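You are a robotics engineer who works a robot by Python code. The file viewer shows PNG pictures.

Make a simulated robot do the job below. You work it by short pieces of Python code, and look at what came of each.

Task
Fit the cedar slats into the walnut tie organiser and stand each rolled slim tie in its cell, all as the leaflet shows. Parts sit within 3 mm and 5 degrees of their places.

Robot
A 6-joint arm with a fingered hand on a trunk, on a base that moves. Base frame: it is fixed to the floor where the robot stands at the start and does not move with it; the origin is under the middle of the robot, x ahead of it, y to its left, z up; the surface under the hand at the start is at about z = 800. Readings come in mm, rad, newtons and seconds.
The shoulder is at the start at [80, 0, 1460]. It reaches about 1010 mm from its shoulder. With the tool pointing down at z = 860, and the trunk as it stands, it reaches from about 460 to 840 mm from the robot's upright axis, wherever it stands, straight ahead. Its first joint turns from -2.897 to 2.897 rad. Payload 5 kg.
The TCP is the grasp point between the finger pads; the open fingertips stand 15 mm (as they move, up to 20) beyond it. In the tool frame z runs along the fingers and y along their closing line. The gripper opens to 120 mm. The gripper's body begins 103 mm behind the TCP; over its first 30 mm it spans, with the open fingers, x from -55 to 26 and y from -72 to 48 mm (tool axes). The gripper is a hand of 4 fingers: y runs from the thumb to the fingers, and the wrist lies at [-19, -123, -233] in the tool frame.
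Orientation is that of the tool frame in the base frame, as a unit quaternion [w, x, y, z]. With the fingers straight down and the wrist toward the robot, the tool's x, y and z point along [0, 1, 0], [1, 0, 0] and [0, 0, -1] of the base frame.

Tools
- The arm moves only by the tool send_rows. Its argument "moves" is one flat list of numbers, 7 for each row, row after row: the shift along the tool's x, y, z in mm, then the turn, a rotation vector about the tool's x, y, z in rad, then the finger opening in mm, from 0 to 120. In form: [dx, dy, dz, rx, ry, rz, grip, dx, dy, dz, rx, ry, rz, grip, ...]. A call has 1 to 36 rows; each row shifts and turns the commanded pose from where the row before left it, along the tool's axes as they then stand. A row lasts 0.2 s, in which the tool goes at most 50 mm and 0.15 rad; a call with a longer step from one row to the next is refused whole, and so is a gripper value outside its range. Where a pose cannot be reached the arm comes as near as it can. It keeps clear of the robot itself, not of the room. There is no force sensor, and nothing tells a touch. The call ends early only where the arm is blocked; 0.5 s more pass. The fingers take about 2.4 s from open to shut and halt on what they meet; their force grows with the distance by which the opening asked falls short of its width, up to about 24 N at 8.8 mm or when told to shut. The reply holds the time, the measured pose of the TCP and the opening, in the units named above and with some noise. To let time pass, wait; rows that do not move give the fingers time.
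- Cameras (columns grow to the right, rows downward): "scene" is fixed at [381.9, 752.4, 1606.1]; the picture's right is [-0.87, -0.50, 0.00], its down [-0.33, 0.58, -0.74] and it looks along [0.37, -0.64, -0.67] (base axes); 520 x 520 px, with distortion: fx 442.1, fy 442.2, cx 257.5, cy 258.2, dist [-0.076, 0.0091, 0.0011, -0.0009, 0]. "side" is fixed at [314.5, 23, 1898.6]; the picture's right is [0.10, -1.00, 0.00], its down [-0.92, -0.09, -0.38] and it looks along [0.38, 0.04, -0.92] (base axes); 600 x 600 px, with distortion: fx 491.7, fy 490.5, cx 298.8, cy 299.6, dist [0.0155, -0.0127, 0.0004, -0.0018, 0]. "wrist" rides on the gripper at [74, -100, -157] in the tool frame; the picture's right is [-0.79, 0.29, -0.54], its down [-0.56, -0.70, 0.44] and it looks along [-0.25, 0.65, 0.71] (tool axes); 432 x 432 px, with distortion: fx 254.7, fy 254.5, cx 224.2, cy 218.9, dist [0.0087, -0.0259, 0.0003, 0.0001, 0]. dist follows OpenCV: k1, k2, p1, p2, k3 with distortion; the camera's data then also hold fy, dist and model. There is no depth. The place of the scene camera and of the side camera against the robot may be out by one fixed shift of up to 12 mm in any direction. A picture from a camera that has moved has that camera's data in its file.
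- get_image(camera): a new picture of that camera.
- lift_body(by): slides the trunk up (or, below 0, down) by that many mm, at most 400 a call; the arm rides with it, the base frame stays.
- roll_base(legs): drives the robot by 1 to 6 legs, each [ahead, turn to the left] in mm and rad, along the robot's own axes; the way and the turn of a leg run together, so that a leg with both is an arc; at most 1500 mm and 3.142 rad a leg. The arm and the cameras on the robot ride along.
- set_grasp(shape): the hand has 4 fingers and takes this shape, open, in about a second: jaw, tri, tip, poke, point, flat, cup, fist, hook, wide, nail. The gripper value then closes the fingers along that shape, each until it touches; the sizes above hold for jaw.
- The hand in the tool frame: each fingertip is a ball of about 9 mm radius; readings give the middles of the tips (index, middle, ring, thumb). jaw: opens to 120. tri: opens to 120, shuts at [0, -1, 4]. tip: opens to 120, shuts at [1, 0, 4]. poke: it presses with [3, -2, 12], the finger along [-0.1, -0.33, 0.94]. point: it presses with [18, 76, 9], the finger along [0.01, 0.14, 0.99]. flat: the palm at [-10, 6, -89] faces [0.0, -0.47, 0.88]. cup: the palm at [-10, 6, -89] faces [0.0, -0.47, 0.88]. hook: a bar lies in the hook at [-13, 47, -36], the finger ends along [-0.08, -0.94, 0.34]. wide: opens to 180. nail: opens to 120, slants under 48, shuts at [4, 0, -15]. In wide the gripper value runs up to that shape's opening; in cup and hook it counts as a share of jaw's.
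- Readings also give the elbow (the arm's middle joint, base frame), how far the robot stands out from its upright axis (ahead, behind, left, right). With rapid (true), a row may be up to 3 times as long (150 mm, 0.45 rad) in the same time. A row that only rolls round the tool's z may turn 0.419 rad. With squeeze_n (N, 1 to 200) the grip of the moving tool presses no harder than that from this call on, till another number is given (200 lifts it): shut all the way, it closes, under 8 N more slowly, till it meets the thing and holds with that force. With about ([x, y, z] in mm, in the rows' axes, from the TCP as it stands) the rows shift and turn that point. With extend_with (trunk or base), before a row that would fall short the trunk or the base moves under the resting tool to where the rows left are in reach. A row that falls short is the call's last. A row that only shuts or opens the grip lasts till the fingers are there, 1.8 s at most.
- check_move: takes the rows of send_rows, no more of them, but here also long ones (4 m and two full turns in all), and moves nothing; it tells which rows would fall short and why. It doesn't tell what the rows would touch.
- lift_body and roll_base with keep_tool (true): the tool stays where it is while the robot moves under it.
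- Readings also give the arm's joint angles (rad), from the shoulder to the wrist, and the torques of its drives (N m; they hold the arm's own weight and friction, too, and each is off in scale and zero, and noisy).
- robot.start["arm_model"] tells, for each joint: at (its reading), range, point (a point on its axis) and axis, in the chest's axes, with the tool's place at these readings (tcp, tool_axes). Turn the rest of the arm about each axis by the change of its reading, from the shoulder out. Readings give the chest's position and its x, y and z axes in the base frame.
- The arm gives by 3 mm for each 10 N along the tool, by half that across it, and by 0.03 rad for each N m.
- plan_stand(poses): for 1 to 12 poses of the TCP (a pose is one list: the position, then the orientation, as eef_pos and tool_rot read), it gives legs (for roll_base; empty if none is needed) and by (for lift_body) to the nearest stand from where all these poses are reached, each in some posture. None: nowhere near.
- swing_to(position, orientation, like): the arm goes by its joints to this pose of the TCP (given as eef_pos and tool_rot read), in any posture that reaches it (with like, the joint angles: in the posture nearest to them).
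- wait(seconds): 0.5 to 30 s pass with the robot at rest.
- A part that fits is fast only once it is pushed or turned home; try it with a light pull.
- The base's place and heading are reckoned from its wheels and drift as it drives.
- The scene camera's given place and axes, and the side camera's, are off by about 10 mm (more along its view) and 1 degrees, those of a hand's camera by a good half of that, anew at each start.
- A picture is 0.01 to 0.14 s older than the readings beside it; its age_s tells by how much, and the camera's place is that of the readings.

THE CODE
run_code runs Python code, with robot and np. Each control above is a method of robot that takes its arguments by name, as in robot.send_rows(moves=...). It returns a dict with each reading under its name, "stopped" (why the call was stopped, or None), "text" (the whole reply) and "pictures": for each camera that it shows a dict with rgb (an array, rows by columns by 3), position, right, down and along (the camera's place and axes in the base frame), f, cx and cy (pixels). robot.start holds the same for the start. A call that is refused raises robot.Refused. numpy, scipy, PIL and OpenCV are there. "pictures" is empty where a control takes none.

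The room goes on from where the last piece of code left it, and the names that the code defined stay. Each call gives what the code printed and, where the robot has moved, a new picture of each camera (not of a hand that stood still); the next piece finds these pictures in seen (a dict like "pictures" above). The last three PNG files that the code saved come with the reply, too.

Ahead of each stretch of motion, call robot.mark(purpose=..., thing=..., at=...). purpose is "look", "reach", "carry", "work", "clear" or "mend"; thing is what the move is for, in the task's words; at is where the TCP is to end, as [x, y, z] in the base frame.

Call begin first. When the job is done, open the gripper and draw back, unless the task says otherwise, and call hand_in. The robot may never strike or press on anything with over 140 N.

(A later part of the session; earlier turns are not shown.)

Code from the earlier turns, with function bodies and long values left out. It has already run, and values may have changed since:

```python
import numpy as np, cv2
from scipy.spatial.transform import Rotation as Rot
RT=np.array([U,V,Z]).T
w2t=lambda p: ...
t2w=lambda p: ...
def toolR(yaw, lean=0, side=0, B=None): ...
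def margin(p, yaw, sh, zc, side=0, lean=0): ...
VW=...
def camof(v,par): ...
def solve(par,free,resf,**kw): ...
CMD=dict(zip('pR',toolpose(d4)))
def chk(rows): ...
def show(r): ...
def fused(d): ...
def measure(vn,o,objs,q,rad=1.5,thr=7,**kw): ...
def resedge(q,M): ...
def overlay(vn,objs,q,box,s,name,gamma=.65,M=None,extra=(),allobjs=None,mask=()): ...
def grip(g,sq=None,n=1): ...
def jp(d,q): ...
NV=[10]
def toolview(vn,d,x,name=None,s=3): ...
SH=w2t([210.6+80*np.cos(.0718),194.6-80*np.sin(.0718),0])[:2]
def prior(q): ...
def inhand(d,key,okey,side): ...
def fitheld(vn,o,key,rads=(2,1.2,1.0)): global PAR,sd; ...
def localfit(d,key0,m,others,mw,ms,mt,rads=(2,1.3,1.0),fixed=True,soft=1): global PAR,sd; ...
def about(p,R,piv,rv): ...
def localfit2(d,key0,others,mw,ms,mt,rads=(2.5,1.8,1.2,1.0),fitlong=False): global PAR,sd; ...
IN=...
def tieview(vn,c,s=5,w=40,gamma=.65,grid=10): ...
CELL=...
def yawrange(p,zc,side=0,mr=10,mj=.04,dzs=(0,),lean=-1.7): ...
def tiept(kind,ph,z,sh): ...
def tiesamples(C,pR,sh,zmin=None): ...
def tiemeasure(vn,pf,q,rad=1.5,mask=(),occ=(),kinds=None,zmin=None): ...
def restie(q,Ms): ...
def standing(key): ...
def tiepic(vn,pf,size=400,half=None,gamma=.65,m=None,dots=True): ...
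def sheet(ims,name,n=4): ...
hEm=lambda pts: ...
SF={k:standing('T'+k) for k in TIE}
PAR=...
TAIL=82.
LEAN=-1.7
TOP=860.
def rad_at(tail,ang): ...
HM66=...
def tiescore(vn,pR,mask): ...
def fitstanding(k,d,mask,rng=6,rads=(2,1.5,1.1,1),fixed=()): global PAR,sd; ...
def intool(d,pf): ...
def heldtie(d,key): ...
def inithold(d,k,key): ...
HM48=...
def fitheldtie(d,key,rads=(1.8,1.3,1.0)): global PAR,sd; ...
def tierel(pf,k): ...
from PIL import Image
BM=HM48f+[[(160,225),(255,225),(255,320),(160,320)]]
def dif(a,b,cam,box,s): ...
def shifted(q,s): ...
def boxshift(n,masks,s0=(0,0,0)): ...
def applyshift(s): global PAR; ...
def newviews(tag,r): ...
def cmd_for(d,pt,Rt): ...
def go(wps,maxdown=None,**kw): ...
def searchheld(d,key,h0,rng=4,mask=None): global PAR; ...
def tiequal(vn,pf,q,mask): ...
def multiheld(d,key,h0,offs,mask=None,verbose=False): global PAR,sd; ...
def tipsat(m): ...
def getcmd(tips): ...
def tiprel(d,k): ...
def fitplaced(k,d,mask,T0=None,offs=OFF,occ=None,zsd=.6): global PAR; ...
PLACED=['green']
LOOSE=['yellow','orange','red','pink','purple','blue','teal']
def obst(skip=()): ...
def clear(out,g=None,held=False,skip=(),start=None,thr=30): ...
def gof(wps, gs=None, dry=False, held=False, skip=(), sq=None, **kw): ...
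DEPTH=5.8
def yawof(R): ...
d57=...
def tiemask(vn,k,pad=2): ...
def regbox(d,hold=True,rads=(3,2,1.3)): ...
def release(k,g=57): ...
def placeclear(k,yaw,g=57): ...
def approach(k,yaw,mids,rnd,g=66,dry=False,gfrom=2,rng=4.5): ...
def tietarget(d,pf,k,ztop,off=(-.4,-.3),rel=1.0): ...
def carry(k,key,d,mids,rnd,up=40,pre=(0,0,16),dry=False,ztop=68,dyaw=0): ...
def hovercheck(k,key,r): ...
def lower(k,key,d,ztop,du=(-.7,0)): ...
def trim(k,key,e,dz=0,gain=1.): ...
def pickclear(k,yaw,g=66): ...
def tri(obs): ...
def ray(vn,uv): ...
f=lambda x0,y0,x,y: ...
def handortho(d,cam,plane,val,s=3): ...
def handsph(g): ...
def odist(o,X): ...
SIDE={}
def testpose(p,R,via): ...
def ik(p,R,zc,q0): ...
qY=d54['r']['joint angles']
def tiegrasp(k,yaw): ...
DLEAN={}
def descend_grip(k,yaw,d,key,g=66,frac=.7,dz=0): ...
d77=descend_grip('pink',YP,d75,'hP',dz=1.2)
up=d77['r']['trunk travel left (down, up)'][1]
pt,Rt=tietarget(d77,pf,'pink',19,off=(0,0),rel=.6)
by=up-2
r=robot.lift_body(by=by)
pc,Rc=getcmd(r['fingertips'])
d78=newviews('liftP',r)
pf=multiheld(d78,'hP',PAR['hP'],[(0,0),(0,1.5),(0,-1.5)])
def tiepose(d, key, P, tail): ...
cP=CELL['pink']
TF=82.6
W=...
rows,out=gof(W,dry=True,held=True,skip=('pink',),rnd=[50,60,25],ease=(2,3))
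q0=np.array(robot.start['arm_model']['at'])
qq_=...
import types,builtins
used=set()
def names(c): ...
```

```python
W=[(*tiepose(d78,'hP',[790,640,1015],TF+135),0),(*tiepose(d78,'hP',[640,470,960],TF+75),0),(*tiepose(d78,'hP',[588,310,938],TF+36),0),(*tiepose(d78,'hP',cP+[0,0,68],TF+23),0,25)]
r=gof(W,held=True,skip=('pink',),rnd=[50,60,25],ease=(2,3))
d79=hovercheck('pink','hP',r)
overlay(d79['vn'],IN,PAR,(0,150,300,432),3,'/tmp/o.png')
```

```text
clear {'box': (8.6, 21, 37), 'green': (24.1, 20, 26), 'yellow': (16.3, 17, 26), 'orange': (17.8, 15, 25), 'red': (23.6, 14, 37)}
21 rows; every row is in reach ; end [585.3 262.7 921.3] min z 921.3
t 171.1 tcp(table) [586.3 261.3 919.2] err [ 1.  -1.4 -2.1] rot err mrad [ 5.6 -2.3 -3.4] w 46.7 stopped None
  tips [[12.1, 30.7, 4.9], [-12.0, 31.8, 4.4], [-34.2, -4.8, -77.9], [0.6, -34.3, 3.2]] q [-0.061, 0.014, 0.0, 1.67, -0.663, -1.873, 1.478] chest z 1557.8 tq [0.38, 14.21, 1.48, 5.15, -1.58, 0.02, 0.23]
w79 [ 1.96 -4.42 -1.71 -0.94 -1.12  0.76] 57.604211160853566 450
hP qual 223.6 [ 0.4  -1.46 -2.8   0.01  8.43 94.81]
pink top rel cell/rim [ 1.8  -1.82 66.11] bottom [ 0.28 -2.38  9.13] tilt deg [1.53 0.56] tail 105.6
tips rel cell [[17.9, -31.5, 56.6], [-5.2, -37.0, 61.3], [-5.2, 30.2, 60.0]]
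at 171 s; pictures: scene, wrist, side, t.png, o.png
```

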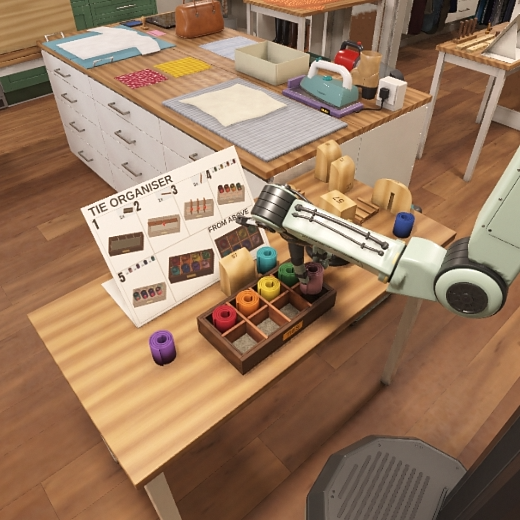

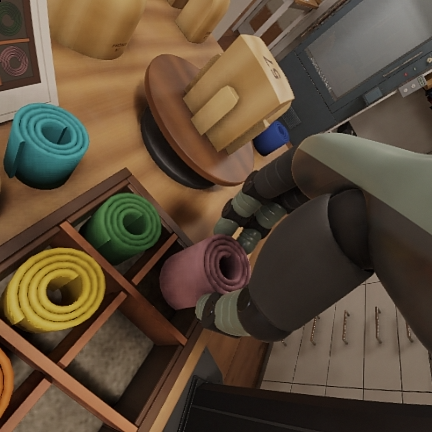

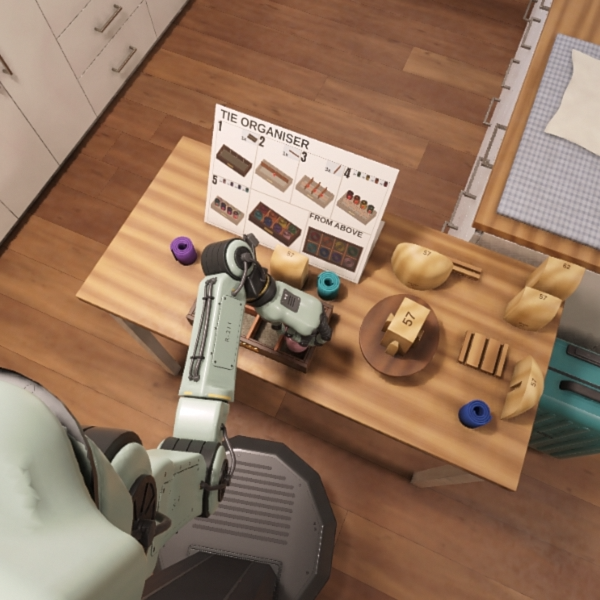

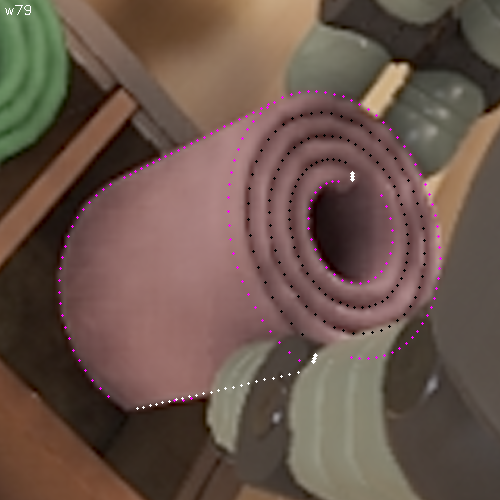

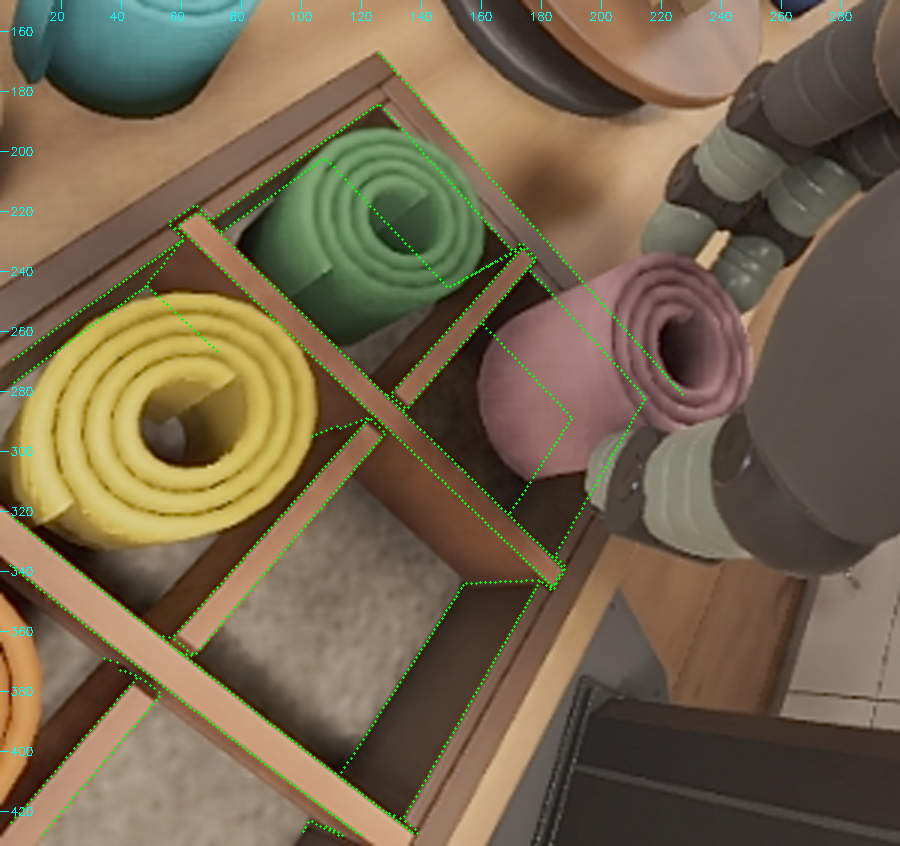

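```python
for k in ('green','yellow'):
    fitplaced(k,d79,BM,T0=np.r_[PAR['T'+k][:2],872.1,np.radians(82.6)],offs=[(0,0,0,0),(0,0,0,.06),(0,0,0,-.06)],zsd=1)
fitstanding('teal',d79,HM48,rng=1.5)
sheet([tiepic('w79',SF[k],450) for k in('green','yellow','teal')],'/tmp/t.png',3)
yv=np.array([np.cos(np.radians(-102)),np.sin(np.radians(-102)),0])*.6
W=[(*cmd_for(d79,*tiepose(d79,'hP',cP+[0,0,h]-yv,TF+dy)),0,9) for h,dy in((59,20),(36,9),(20.2,0))]
rows,out=gof(W,dry=True,held=True,skip=('pink','box'),rnd=6,ease=(1.2,3))
qq_=d79['r']['joint angles']
for o in out:
    qq_,_=ik(o[0],o[1],1558.6,qq_); print(w2t(o[0]).round(1),round(yawof(o[1])),qq_[5].round(3))
if 'every' in chk(rows):
    r=gof(W,held=True,skip=('pink','box'),rnd=6,ease=(1.2,3))
    d80=newviews('setpink',r); regbox(d80); pf=multiheld(d80,'hP',PAR['hP'],[(0,0),(0,-1.5),(0,1.5)]); c,Q=tierel(pf,'pink'); tiprel(d80,'pink')
```

```text
green qual 318.2 2nd [318, 318, 309]
green top rel cell/rim [ 1.84 -0.43 15.59] bottom [  1.95  -0.43 -41.41] tilt deg [-0.12  0.  ] tail 84.8
yellow qual 315.9 2nd [316, 316, 299]
yellow top rel cell/rim [-0.05  1.05 16.03] bottom [  0.07   1.05 -40.97] tilt deg [-0.12  0.  ] tail 83.6
teal [747.27 253.59 859.81  85.87] moved [-0.24  0.2   0.45  0.12] cost 21.4 322
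clear {'green': (21.3, 4, 38)}
8 rows; every row is in reach ; end [582.9 265.5 875.4] min z 875.4
[584.5 263.8 918.3] -80 -1.88
[583.5 265.1 911.3] -84 -1.887
[583.3 265.3 903. ] -87 -1.9
[583.2 265.3 895.1] -91 -1.912
[583.1 265.4 887.2] -95 -1.924
[583.  265.4 880.6] -99 -1.934
[583.  265.5 876.7] -101 -1.939
[582.9 265.5 875.4] -102 -1.941
clear {'green': (21.3, 4, 38)}
8 rows; every row is in reach ; end [582.9 265.5 875.4] min z 875.4
t 173.0 tcp(table) [582.3 267.1 875.5] err [-0.7  1.6  0.1] rot err mrad [3.6 2.2 1.1] w 47.0 stopped None
  tips [[12.1, 30.7, 4.9], [-11.7, 31.5, 4.0], [-34.2, -4.8, -77.9], [-1.5, -34.2, 3.6]] q [-0.023, 0.12, 0.0, 1.419, -0.541, -1.944, 1.902] chest z 1557.6 tq [1.47, 15.96, 2.28, 3.99, -1.14, -0.5, 0.16]
w80 [ 0.19 -7.57  0.22 -1.1  -0.56  1.12] 66.3130671148475 574
hP qual 180.8 [-0.48 -0.92 -2.52  0.65  8.11 91.36]
pink top rel cell/rim [-1.43  2.57 22.58] bottom [ -1.68   3.29 -34.42] tilt deg [ 0.26 -0.72] tail 78.9
tips rel cell [[2.9, -30.7, 13.4], [-20.2, -26.5, 17.8], [3.8, 35.5, 16.7]]
at 173 s; pictures: scene, wrist, side, t.png
```

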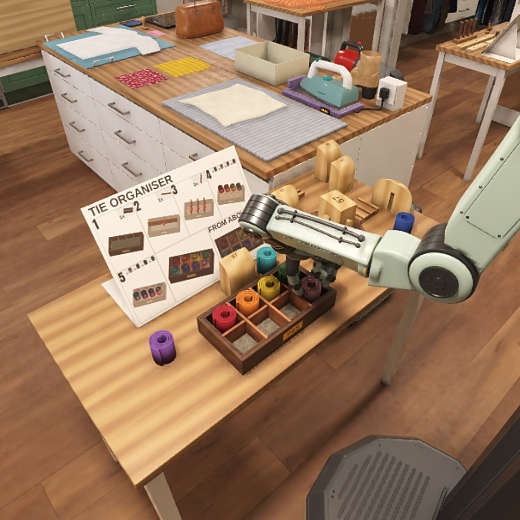

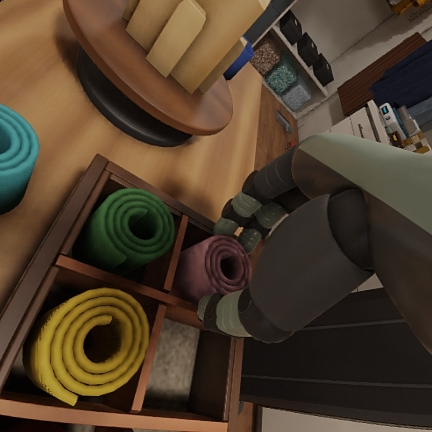

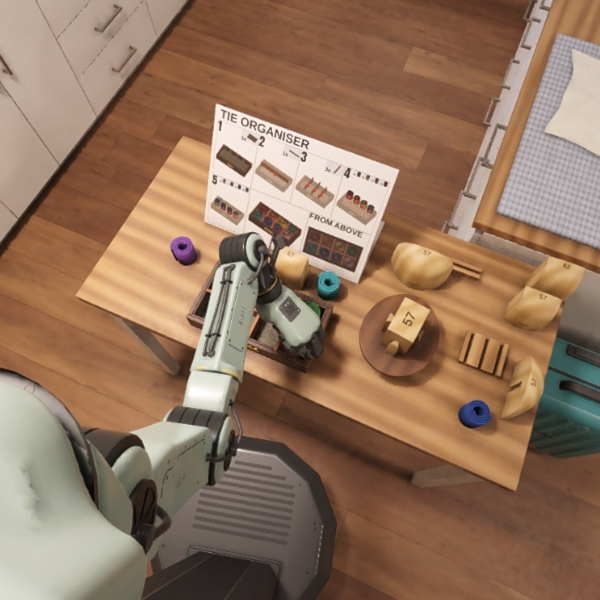

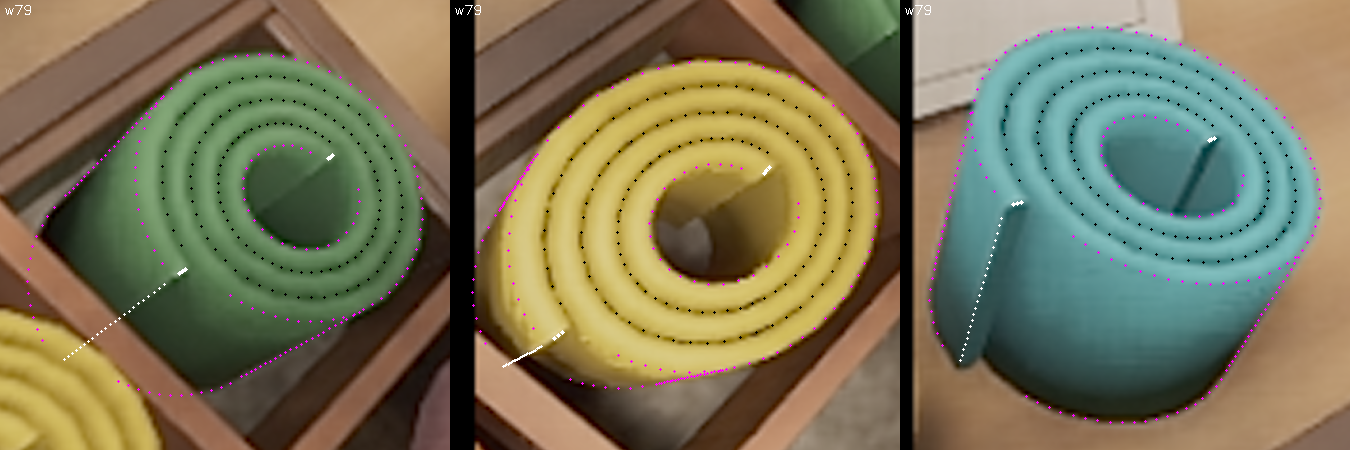

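```python
h=PAR['hP'].copy(); h[5]=np.radians(94.5)
pf=multiheld(d80,'hP',h,[(0,0,0,0,0,0),(0,0,0,0,0,.05),(0,0,0,0,0,-.05),(1,0),(0,-1)],verbose=True); c,Q=tierel(pf,'pink')
sheet([tiepic('w80',pf,600,half=45,gamma=.45),tiepic('w80',pf,600,half=45,gamma=.45,dots=False)],'/tmp/t.png',2)
overlay('w80',IN,PAR,(0,150,300,432),3,'/tmp/o.png',gamma=.5)
```

```text
(0, 0, 0, 0, 0, 0) 175.6 [-0.74 -0.47 -1.92  0.12  7.84 94.57]
(0, 0, 0, 0, 0, 0.05) 175.9 [-0.44 -0.96 -2.61  0.53  8.   95.01]
(0, 0, 0, 0, 0, -0.05) 180.4 [-0.51 -0.86 -2.44  0.63  8.11 91.32]
(1, 0) 180.0 [-0.65 -0.62 -2.1   0.37  8.03 91.96]
(0, -1) 173.1 [-0.37 -1.08 -2.78  0.81  7.85 93.93]
hP qual 180.4 [-0.51 -0.86 -2.44  0.63  8.11 91.32]
pink top rel cell/rim [-1.49  2.53 22.5 ] bottom [ -1.75   3.23 -34.49] tilt deg [ 0.27 -0.7 ] tail 78.9
at 173 s; pictures: t.png, o.png
```

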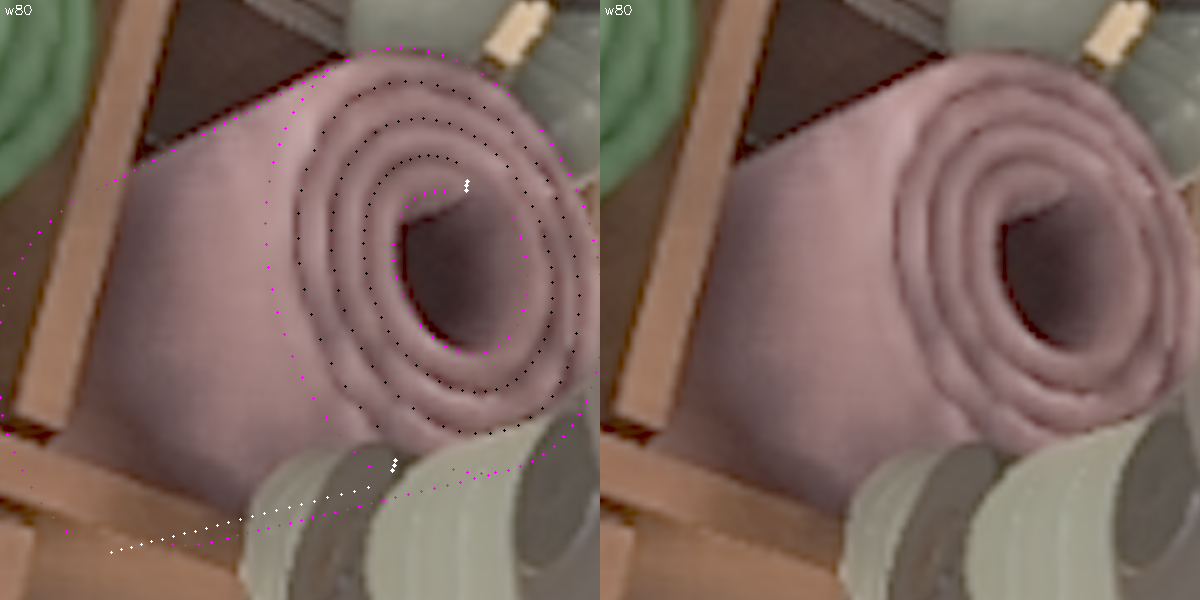

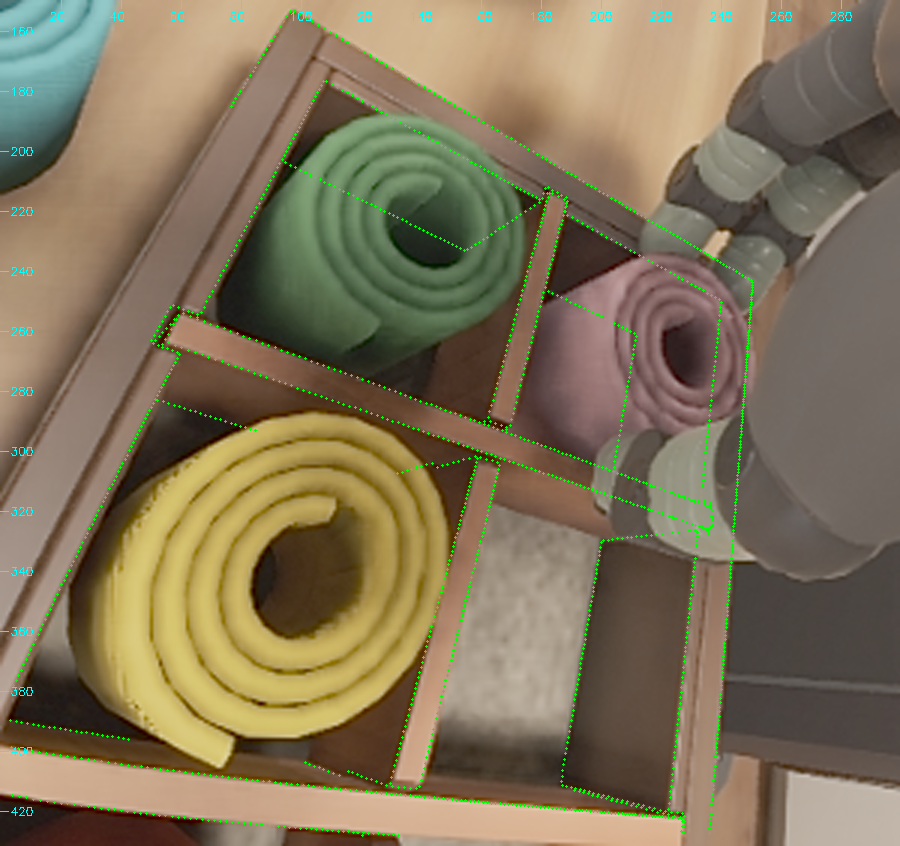

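```python
def trim(k,key,e,dz=0,gain=1.,dyaw=0,rel=.7):
    r=gof([(CMD['p']+t2w([-gain*e[0],-gain*e[1],dz]),Rot.from_rotvec([0,0,np.radians(dyaw)]).as_matrix()@CMD['R'],0,3)],held=True,skip=(k,'box'),ease=(.2,.2))
    d1=newviews('trim'+k,r); regbox(d1); pf=multiheld(d1,key,PAR[key],[(0,0),(0,1)]); c,Q=tierel(pf,k); tiprel(d1,k)
    b=c-Q[:,2]*45; y=w2t(CMD['R'][:,1]); e=b[:2]+rel*y[:2]; print('expected miss',e); return d1,e
PAR['hP'][5]=np.radians(93.5)
d81,e=trim('pink','hP',np.array([-1.8,2.4]),dz=-2.5,dyaw=1.)
```

```text
clear {'green': (19.7, 2, 50), 'yellow': (29.5, 2, 12)}
2 rows; every row is in reach ; end [584.7 263.1 872.9] min z 872.9
t 173.9 tcp(table) [584.9 263.1 873.2] err [0.1 0.  0.3] rot err mrad [4.7 4.1 0.1] w 46.6 stopped None
  tips [[12.1, 30.7, 4.9], [-11.7, 31.5, 4.0], [-34.2, -4.8, -77.9], [0.2, -33.5, 2.5]] q [-0.017, 0.12, 0.0, 1.414, -0.546, -1.929, 1.888] chest z 1557.6 tq [1.43, 15.54, 1.4, 3.93, -1.26, -0.34, 0.24]
w81 [ 0.   -4.85  0.53 -1.05  0.03  0.59] 69.58246007433084 582
hP qual 180.0 [-0.06 -1.   -2.39  0.37  7.96 92.65]
pink top rel cell/rim [ 0.51  0.08 20.17] bottom [ -0.09   0.5  -36.83] tilt deg [ 0.61 -0.42] tail 81.1
tips rel cell [[4.9, -33.2, 11.2], [-18.2, -29.3, 15.6], [6.5, 32.0, 15.3]]
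expected miss [-0.1  -0.28]
at 174 s; pictures: scene, wrist, side
```

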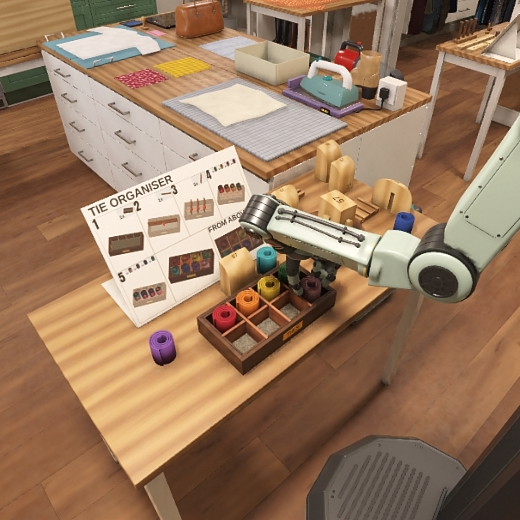

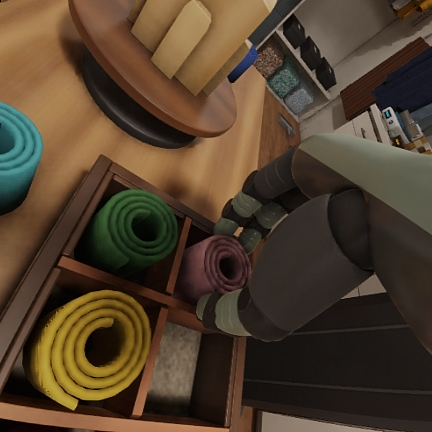

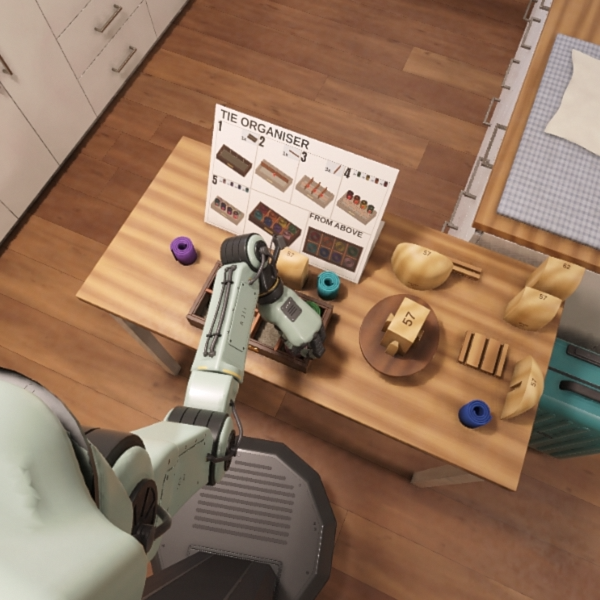

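```python
d82=release('pink',58); Image.fromarray(tiepic(d82['vn'],SF['pink'],500,half=50,gamma=.45)).save('/tmp/t.png')
def tiegrasp(k,yaw):
    side=SIDE.get(k,0); dl=DLEAN.get(k,0); T=PAR['T'+k]; R=toolR(yaw,LEAN+dl,side)
    return t2w([T[0],T[1],TOP-DEPTH-abs(side)*.1-abs(dl)*.5])-R@np.array([0,-.9,3.8]),R
print(PAR['Tpurple']*[1,1,1,57.3])
for y in (85,90,95,100,105,110):
    gp,Rg=tiegrasp('purple',y); py=y+82.6-137.5; Rp=toolR(py,LEAN)
    print(y,round(py),round(margin(w2t(gp),y,SH,1558.6,0,LEAN)[0]),pickclear('purple',y),placeclear('purple',py),round(margin(CELL['purple']+[0,0,17],py,SH,1558.6,0,LEAN)[2]),ik(t2w(CELL['purple']+[0,0,70]),Rp,1558.6,d57['r']['joint angles'])[0].round(2))
```

```text
t 175.4 tcp(table) [584.9 263.2 873.1] err [0.2 0.1 0.2] rot err mrad [4.7 4.1 0.1] w 57.8 stopped None
  tips [[11.5, 38.2, 5.0], [-11.8, 37.0, 4.3], [-32.7, -8.4, -71.4], [0.6, -39.0, 3.8]] q [-0.017, 0.12, 0.0, 1.412, -0.546, -1.929, 1.888] chest z 1557.6 tq [0.64, 14.78, 1.41, 4.37, -1.19, -0.46, 0.22]
w82 [ 0.05 -7.37  1.05 -1.16 -0.03  0.99] 82.20336017397929 589
tips rel cell [[3.0, -40.4, 11.0], [-19.2, -34.7, 15.2], [8.0, 37.3, 13.8]]
pink qual 211.3 2nd [211, 211, 101, 91, 88, 86, 83, 82, 78]
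pink top rel cell/rim [ 2.93  0.31 15.38] bottom [  3.05   0.31 -41.62] tilt deg [-0.12  0.  ] tail 79.8
[691.86 606.57 860.39 137.47]
85 30 41 {'box': (34.5, 12)} {'yellow': -5.6, 'orange': 15.1, 'pink': 22.3} 266 [ 0.32 -0.28  0.    1.96  0.4  -1.13 -0.67]
90 35 33 {'box': (34.4, 12)} {'yellow': -3.7, 'orange': 15.1, 'pink': 18.9} 275 [ 0.35 -0.26  0.    1.95  0.46 -1.18 -0.78]
95 40 25 {'box': (34.5, 12)} {'yellow': -1.4, 'orange': 15.6, 'pink': 15.6} 284 [ 0.38 -0.24  0.    1.93  0.51 -1.24 -0.89]
100 45 16 {'box': (35.1, 12)} {'yellow': 1.3, 'orange': 16.7, 'pink': 12.2} 294 [ 0.4  -0.21  0.    1.91  0.55 -1.3  -0.98]
105 50 7 {'box': (36.4, 12)} {'yellow': 4.3, 'orange': 15.6, 'pink': 8.9} 304 [ 0.41 -0.19  0.    1.88  0.59 -1.35 -1.07]
110 55 -2 {'box': (38.3, 12)} {'yellow': 7.4, 'orange': 15.1, 'pink': 5.7} 315 [ 0.43 -0.16  0.    1.86  0.61 -1.41 -1.15]
at 175 s; pictures: scene, wrist, side, t.png
```

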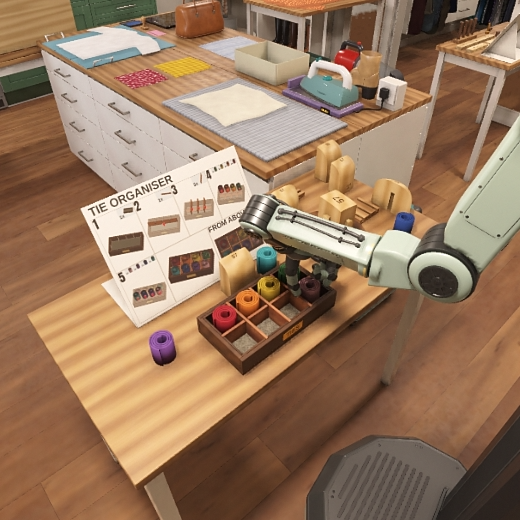

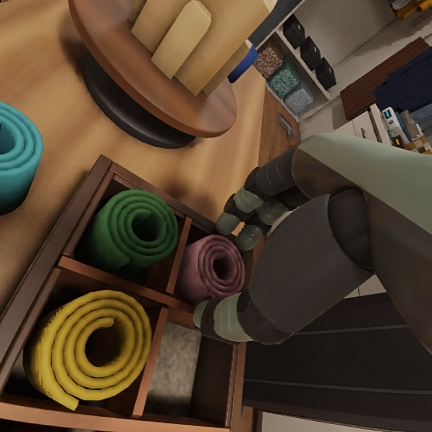

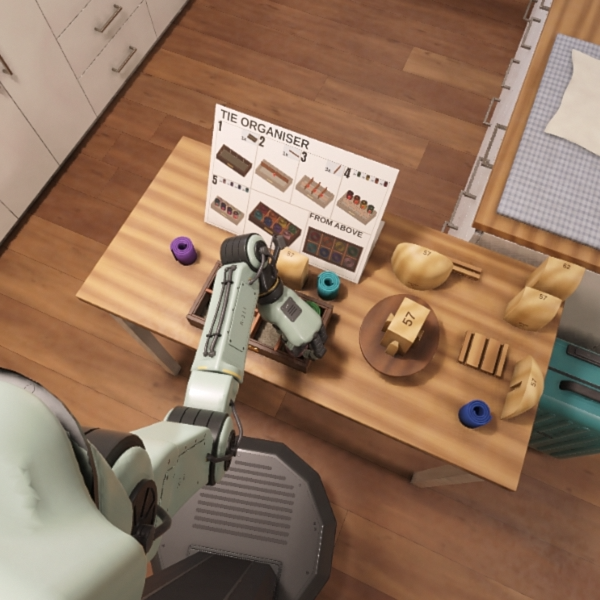

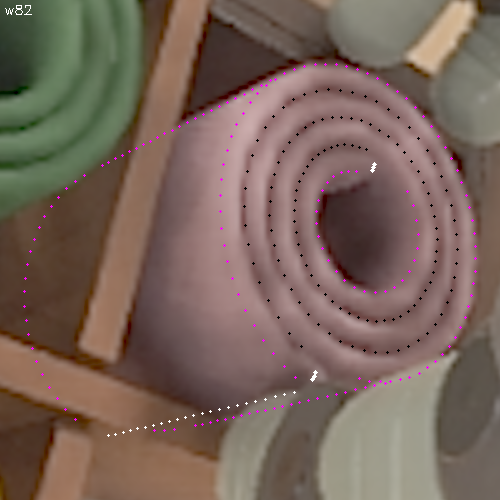

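```python
fitplaced('pink',d82,HM48,T0=np.r_[PAR['Tpink'][:2],872.0,PAR['Tpink'][3]],offs=[(0,0)],zsd=.3)
T=PAR['Tpink']; Rn=toolR(-101,LEAN+1.4); pn=t2w([T[0],T[1],CELL['pink'][2]+12.6])-Rn@np.array([0,-1.1,3.6]); pn[2]+=CELL['pink'][2]+12.7-(pn+Rn@[0,-34,3.6])[2]
print(((pn+np.array([[11,31.5,4.6],[-11,31.5,4.6],[0,-34,3.6]])@Rn.T)@RT-CELL['pink']).round(1))
p,R=cmd_for(d82,pn,Rn); print(w2t(p-CMD['p']))
robot.mark(purpose='mend',thing='pink tie',at=[float(x) for x in t2w(CELL['pink']+[0,0,16])])
r=gof([(p,R,58,3)],skip=('pink','box'),ease=(.8,.8),wmax=.08)
d83=newviews('pink_level',r); regbox(d83); tiprel(d83,'pink')
fitplaced('pink',d83,HM48,T0=PAR['Tpink'].copy(),offs=[(0,0),(1,0),(-1,0)],zsd=.5); print(intool(d83,SF['pink']))
```

```text
pink qual 211.2 2nd [211]
pink top rel cell/rim [ 3.3   0.59 15.87] bottom [  3.41   0.59 -41.13] tilt deg [-0.12  0.  ] tail 82.8
[[  7.9 -33.5  12. ]
 [-13.7 -29.3  12. ]
 [  9.6  32.9  12.7]]
[ 2.89  0.44 -1.17]
clear {'yellow': (25.7, 3, 12)}
3 rows; every row is in reach ; end [587.6 263.5 871.7] min z 871.7
t 176.5 tcp(table) [589.  264.7 871.5] err [ 1.3  1.2 -0.2] rot err mrad [ 3.6 -5.2 -2. ] w 58.0 stopped None
  tips [[11.5, 38.2, 5.0], [-12.5, 37.8, 3.9], [-33.1, -8.0, -64.6], [0.6, -39.0, 3.8]] q [-0.059, 0.047, 0.0, 1.494, -0.588, -1.843, 2.0] chest z 1557.6 tq [0.64, 13.18, 1.3, 4.68, -1.34, -0.43, 0.08]
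w83 [  0.54 -12.52   1.35  -2.69  -0.36   1.  ] 71.68420525931157 697
tips rel cell [[6.8, -40.6, 10.6], [-16.6, -35.4, 11.4], [11.6, 37.2, 11.6]]
pink qual 197.6 2nd [198, 198, 192]
pink top rel cell/rim [ 2.47  0.07 14.67] bottom [  2.58   0.07 -42.33] tilt deg [-0.12  0.  ] tail 79.0
[-0.85 -0.79  0.74]
at 176 s; pictures: scene, wrist, side
```

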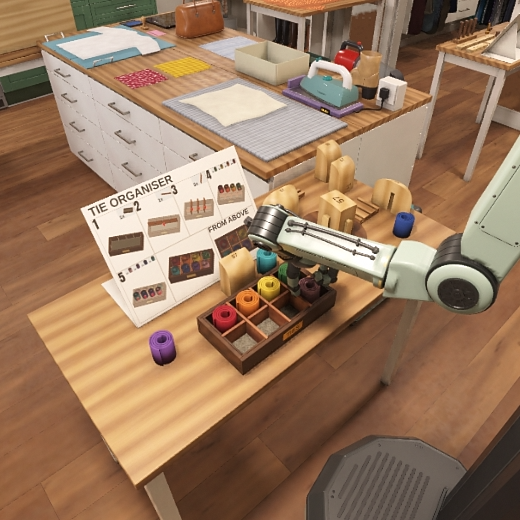

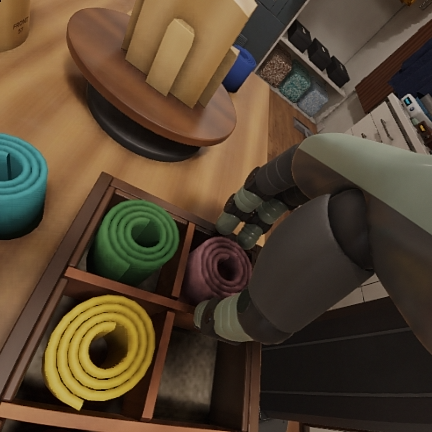

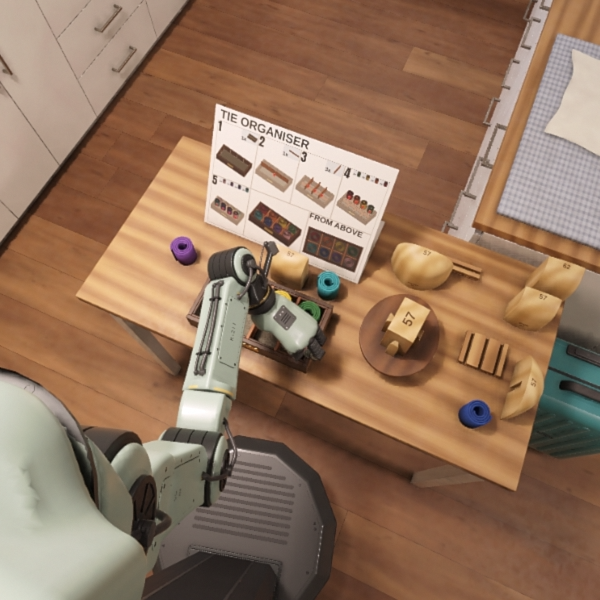

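```python
def multiview(k,vns,mask=None):
    global PAR
    key='T'+k; T0=PAR[key].copy()
    for rad in (1.3,1.0):
        Ms=[tiemeasure(v,SF[k],PAR,rad=rad,mask=(mask or BM) if v[0]=='w' else (),occ=IN) for v in vns]
        PAR,sd_,s=solve(PAR,[key],lambda z:np.r_[restie(z,Ms),(z[key]-T0)/[5,5,3,.15]],max_nfev=8)
    print([len(m['K']) for m in Ms],end=' '); tierel(SF[k],k)
def boxmask(vn,hold=True):
    m=list(BM if hold else HM66)
    for k in PLACED: m+=tiemask(vn,k)
    return m
def joint(vns,ties,rads=(1.3,1.0)):
    # bundle: view jitters and tie poses together, against box edges and tie spirals
    global PAR
    js=[VW[v]['jit'] for v in vns]; ks=sorted({k for v in vns for k in ties[v]}); T0={k:PAR['T'+k].copy() for k in ks}
    for rad in rads:
        Ml=[measure(v,o,IN,PAR,rad=rad+.1,mask=boxmask(v)) for v in vns for o in IN]
        Ms=[tiemeasure(v,SF[k],PAR,rad=rad,mask=HM48 if ties[v][k] else BM,occ=IN) for v in vns for k in ties[v]]
        PAR,sd_,s=solve(PAR,js+['T'+k for k in ks],lambda z:np.r_[resedge(z,Ml),restie(z,Ms),np.concatenate([z[j]/([.006]*3+[3.]*3) for j in js]),np.concatenate([(z['T'+k]-T0[k])/[5,5,3,.15] for k in ks])],max_nfev=6)
    for v in vns: print(v,PAR[VW[v]['jit']]*([1000]*3+[1]*3))
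    for k in ks: tierel(SF[k],k)
joint(['w79','w82','w83'],{'w79':{'green':0,'yellow':0},'w82':{'green':0,'yellow':0,'pink':1},'w83':{'green':0,'yellow':0,'pink':1}})
tiprel(d83,'pink'); print(intool(d83,SF['pink']))
sheet([tiepic('w83',SF[k],450,gamma=.45) for k in('green','yellow','pink')],'/tmp/t.png',3)
overlay('w83',IN,PAR,(0,150,300,432),3,'/tmp/o.png',gamma=.5)
```

```text
w79 [ 2.3  -5.15 -1.73 -1.12 -1.19  0.8 ]
w82 [-0.75 -5.84  0.27 -0.94  0.13  0.74]
w83 [-1.96 -8.12  0.52 -1.81 -0.01  0.52]
green top rel cell/rim [ 1.79 -0.22 15.87] bottom [  1.91  -0.22 -41.13] tilt deg [-0.12  0.  ] tail 85.0
pink top rel cell/rim [ 2.76  0.37 15.2 ] bottom [  2.87   0.37 -41.8 ] tilt deg [-0.12  0.  ] tail 79.2
yellow top rel cell/rim [-0.08  1.   15.96] bottom [  0.04   1.   -41.04] tilt deg [-0.12  0.  ] tail 84.1
tips rel cell [[6.9, -40.5, 10.9], [-16.6, -35.3, 11.7], [11.7, 37.3, 11.6]]
[-0.72 -1.03  0.35]
at 176 s; pictures: t.png, o.png
```

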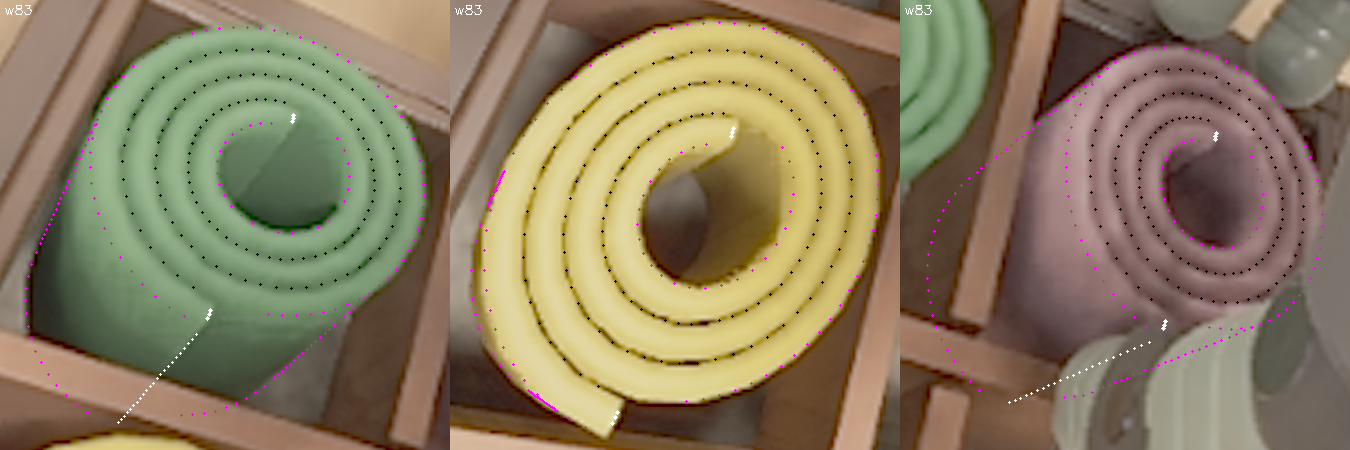

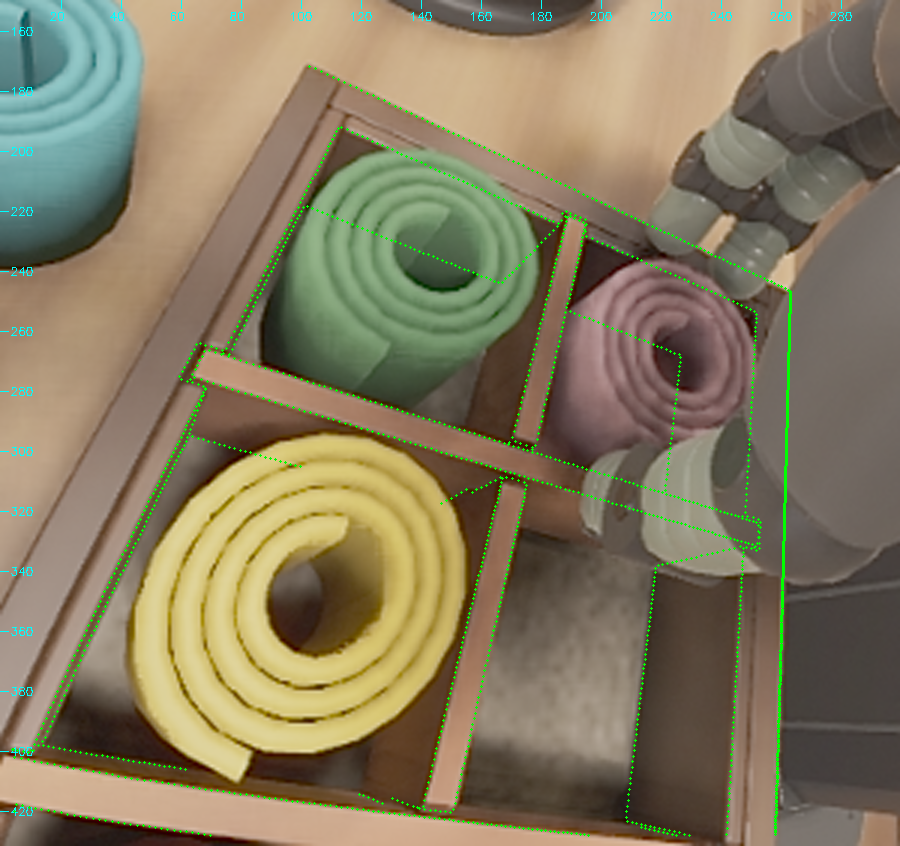

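```python
r=grip(0,sq=6); d84=newviews('pink_regrip',r); regbox(d84)
inithold(d83,'pink','hP'); pf=multiheld(d84,'hP',PAR['hP'],[(0,0),(0,-1.5),(0,1.5),(1.5,0),(-1.5,0)]); c,Q=tierel(pf,'pink'); tiprel(d84,'pink')
Image.fromarray(tiepic(d84['vn'],pf,500,half=50,gamma=.45)).save('/tmp/t.png')
```

```text
t 177.8 tcp(table) [588.7 264.8 871.3] err [ 1.1  1.2 -0.4] rot err mrad [ 3.6 -5.2 -2. ] w 47.6 stopped None
  tips [[11.6, 32.4, 5.7], [-10.8, 32.5, 4.9], [-33.2, -8.1, -69.8], [0.7, -33.3, 3.3]] q [-0.059, 0.047, 0.0, 1.492, -0.586, -1.843, 2.0] chest z 1557.6 tq [1.78, 13.06, 1.38, 4.61, -1.34, -0.33, 0.03]
w84 [  4.74 -20.24   1.04  -3.86  -1.35   2.37] 76.69707464842674 689
hP qual 191.2 [-0.23 -0.15  0.04  1.64 -0.06 90.17]
pink top rel cell/rim [ 2.71 -0.83 15.32] bottom [  4.     0.96 -41.64] tilt deg [-1.3 -1.8] tail 78.6
tips rel cell [[7.9, -35.1, 9.6], [-14.1, -30.7, 10.1], [10.3, 31.5, 12.3]]
at 178 s; pictures: scene, wrist, side, t.png
```

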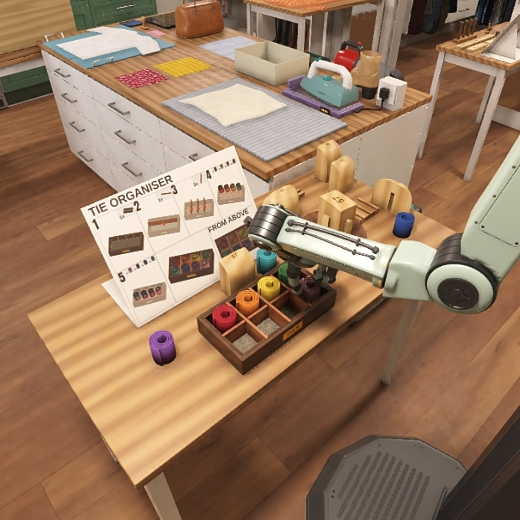

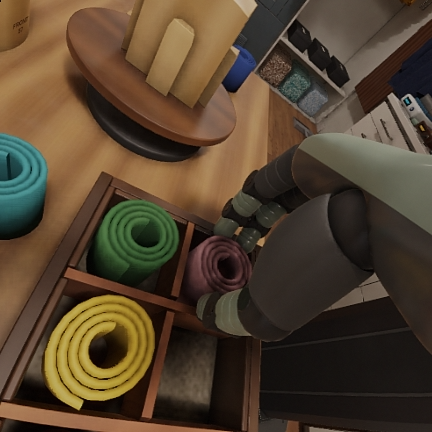

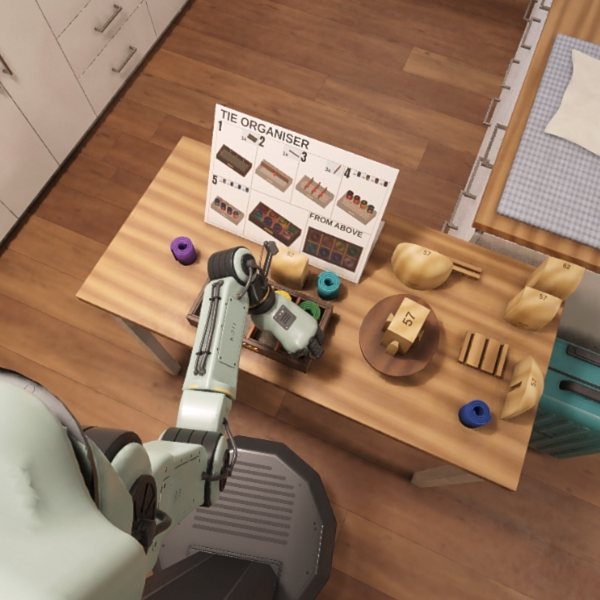

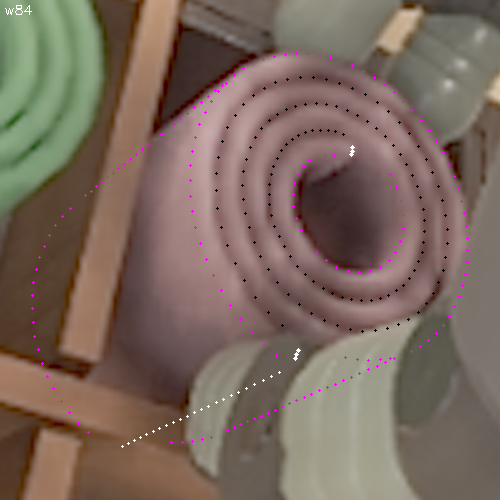

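```python
def regbox(d,hold=True,rads=(2.5,1.8,1.2),skip=None,j0=None):
    global PAR
    v=d['vn']; j=VW[v]['jit']; C=camof(VW[v],PAR)
    if j0 is not None: PAR[j]=j0.copy()
    ks=[k for k in PLACED if k!=skip and k!=CUR[0]]
    for i,rad in enumerate(rads):
        Ml=[measure(v,o,IN,PAR,rad=rad,mask=boxmask(v,hold)) for o in IN]; Ms=[]
        if i>0 or j0 is not None:
            for k in ks:
                try: Ms.append(tiemeasure(v,SF[k],PAR,rad=min(rad,1.5),mask=BM,occ=IN))
                except Exception: pass
        Ms=[m for m in Ms if len(m['K'])>30]
        PAR,_,s=solve(PAR,[j],lambda z:np.r_[resedge(z,Ml),restie(z,Ms) if Ms else [],z[j]/([.003]*3+[1.5]*3)],max_nfev=8)
    print(v,PAR[j]*([1000]*3+[1]*3),round(s.cost),len(s.fun),[len(m['K']) for m in Ms])
CUR=['pink']
regbox(d84,j0=PAR['jw83']); pf=multiheld(d84,'hP',PAR['hP'],[(0,0)]); c,Q=tierel(pf,'pink'); tiprel(d84,'pink')
b=c-Q[:,2]*35; print(b)
r=gof([(CMD['p']+t2w([-b[0]-.2,-b[1]+.2,1.2]),Rot.from_rotvec([0,0,np.radians(2)]).as_matrix()@CMD['R'],0,2)],held=True,skip=('pink','box'),ease=(.3,.3))
d85=newviews('pink_slid',r); regbox(d85,j0=PAR['jw84']); pf=multiheld(d85,'hP',PAR['hP'],[(0,0),(1,0)]); c,Q=tierel(pf,'pink'); tiprel(d85,'pink')
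```

```text
w84 [-1.61 -7.68  0.26 -1.48 -0.22  1.12] 160 1232 [241, 284]
hP qual 189.8 [-0.34  0.03  0.32  1.23 -0.06 90.53]
pink top rel cell/rim [ 2.82 -0.68 15.51] bottom [  3.46   0.15 -41.48] tilt deg [-0.65 -0.83] tail 78.9
tips rel cell [[8.0, -34.8, 10.4], [-13.9, -30.4, 11.0], [10.6, 31.7, 12.4]]
[  3.21  -0.17 -19.48]
clear {'green': (13.3, 1, 50), 'yellow': (29.0, 1, 12)}
3 rows; every row is in reach ; end [584.2 263.9 872.9] min z 872.1
t 178.7 tcp(table) [584.3 264.4 872.2] err [ 0.1  0.4 -0.7] rot err mrad [ 3.6 -2.9 -1.9] w 46.6 stopped None
  tips [[12.7, 31.3, 4.1], [-10.8, 32.5, 4.9], [-33.9, -5.9, -77.0], [0.7, -33.3, 3.3]] q [-0.066, 0.03, 0.0, 1.515, -0.595, -1.831, 1.974] chest z 1557.6 tq [0.83, 13.03, 1.09, 4.9, -1.26, -0.29, 0.16]
w85 [ 0.57 -7.56  0.75 -1.59 -0.2   0.69] 99 1089 [257, 281]
hP qual 185.8 [-0.31 -0.11  0.56  1.07  0.47 89.03]
pink top rel cell/rim [-0.21 -0.06 15.44] bottom [  0.82   0.57 -41.55] tilt deg [-1.03 -0.63] tail 79.5
tips rel cell [[7.4, -33.2, 12.2], [-15.9, -30.5, 11.2], [6.3, 32.5, 12.6]]
at 179 s; pictures: scene, wrist, side
```

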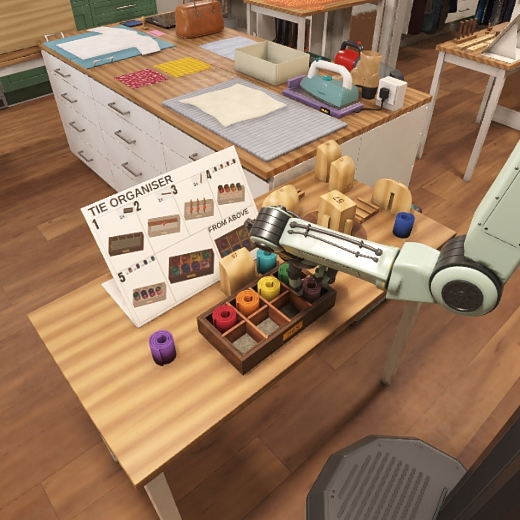

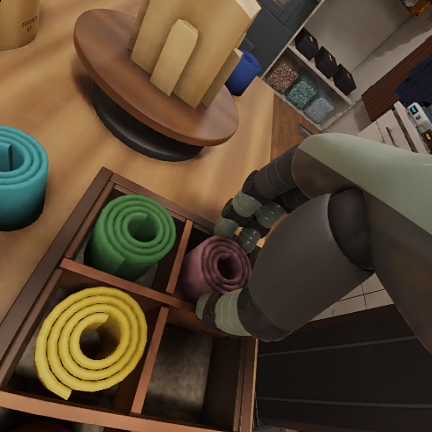

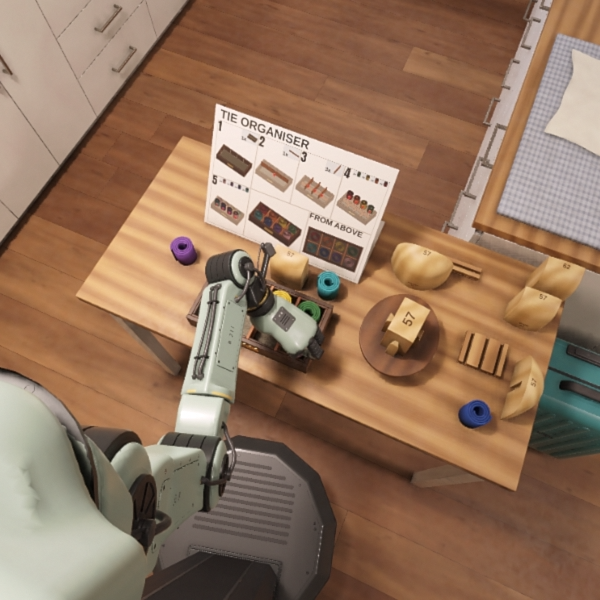

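```python
def release(k,g=57,j0=None):
    robot.mark(purpose='clear',thing=k+' tie',at=[float(x) for x in CMD['p']+[0,0,32]])
    jprev=PAR['jw%d'%NV[0]].copy()
    r=grip(g); d1=newviews('rel'+k,r); regbox(d1,j0=jprev); tiprel(d1,k)
    fitplaced(k,d1,HM48,T0=np.r_[CELL[k][:2],871.9,np.radians(TAIL+.6)],zsd=.5)
    if k in LOOSE: LOOSE.remove(k); PLACED.append(k)
    return d1
d86=release('pink',57); Image.fromarray(tiepic(d86['vn'],SF['pink'],500,half=50,gamma=.45)).save('/tmp/t.png')
```

```text
t 180.2 tcp(table) [584.2 264.4 872.1] err [ 0.   0.5 -0.8] rot err mrad [ 3.6 -2.9 -3.9] w 57.0 stopped None
  tips [[12.3, 37.2, 5.6], [-11.3, 38.2, 5.0], [-32.6, -8.1, -68.8], [0.1, -39.2, 3.7]] q [-0.066, 0.03, 0.0, 1.515, -0.595, -1.831, 1.974] chest z 1557.6 tq [1.51, 13.39, 1.1, 4.6, -1.32, -0.23, 0.02]
w86 [ 0.45 -7.96  0.89 -1.72 -0.11  0.69] 101 1091 [258, 281]
tips rel cell [[5.9, -38.9, 10.6], [-17.6, -36.0, 11.0], [6.6, 38.4, 12.0]]
pink qual 198.9 2nd [199, 199, 194, 193, 180, 148, 115, 69, 52]
pink top rel cell/rim [-0.03  0.51 15.07] bottom [  0.08   0.51 -41.93] tilt deg [-0.12  0.  ] tail 81.5
at 180 s; pictures: scene, wrist, side, t.png
```

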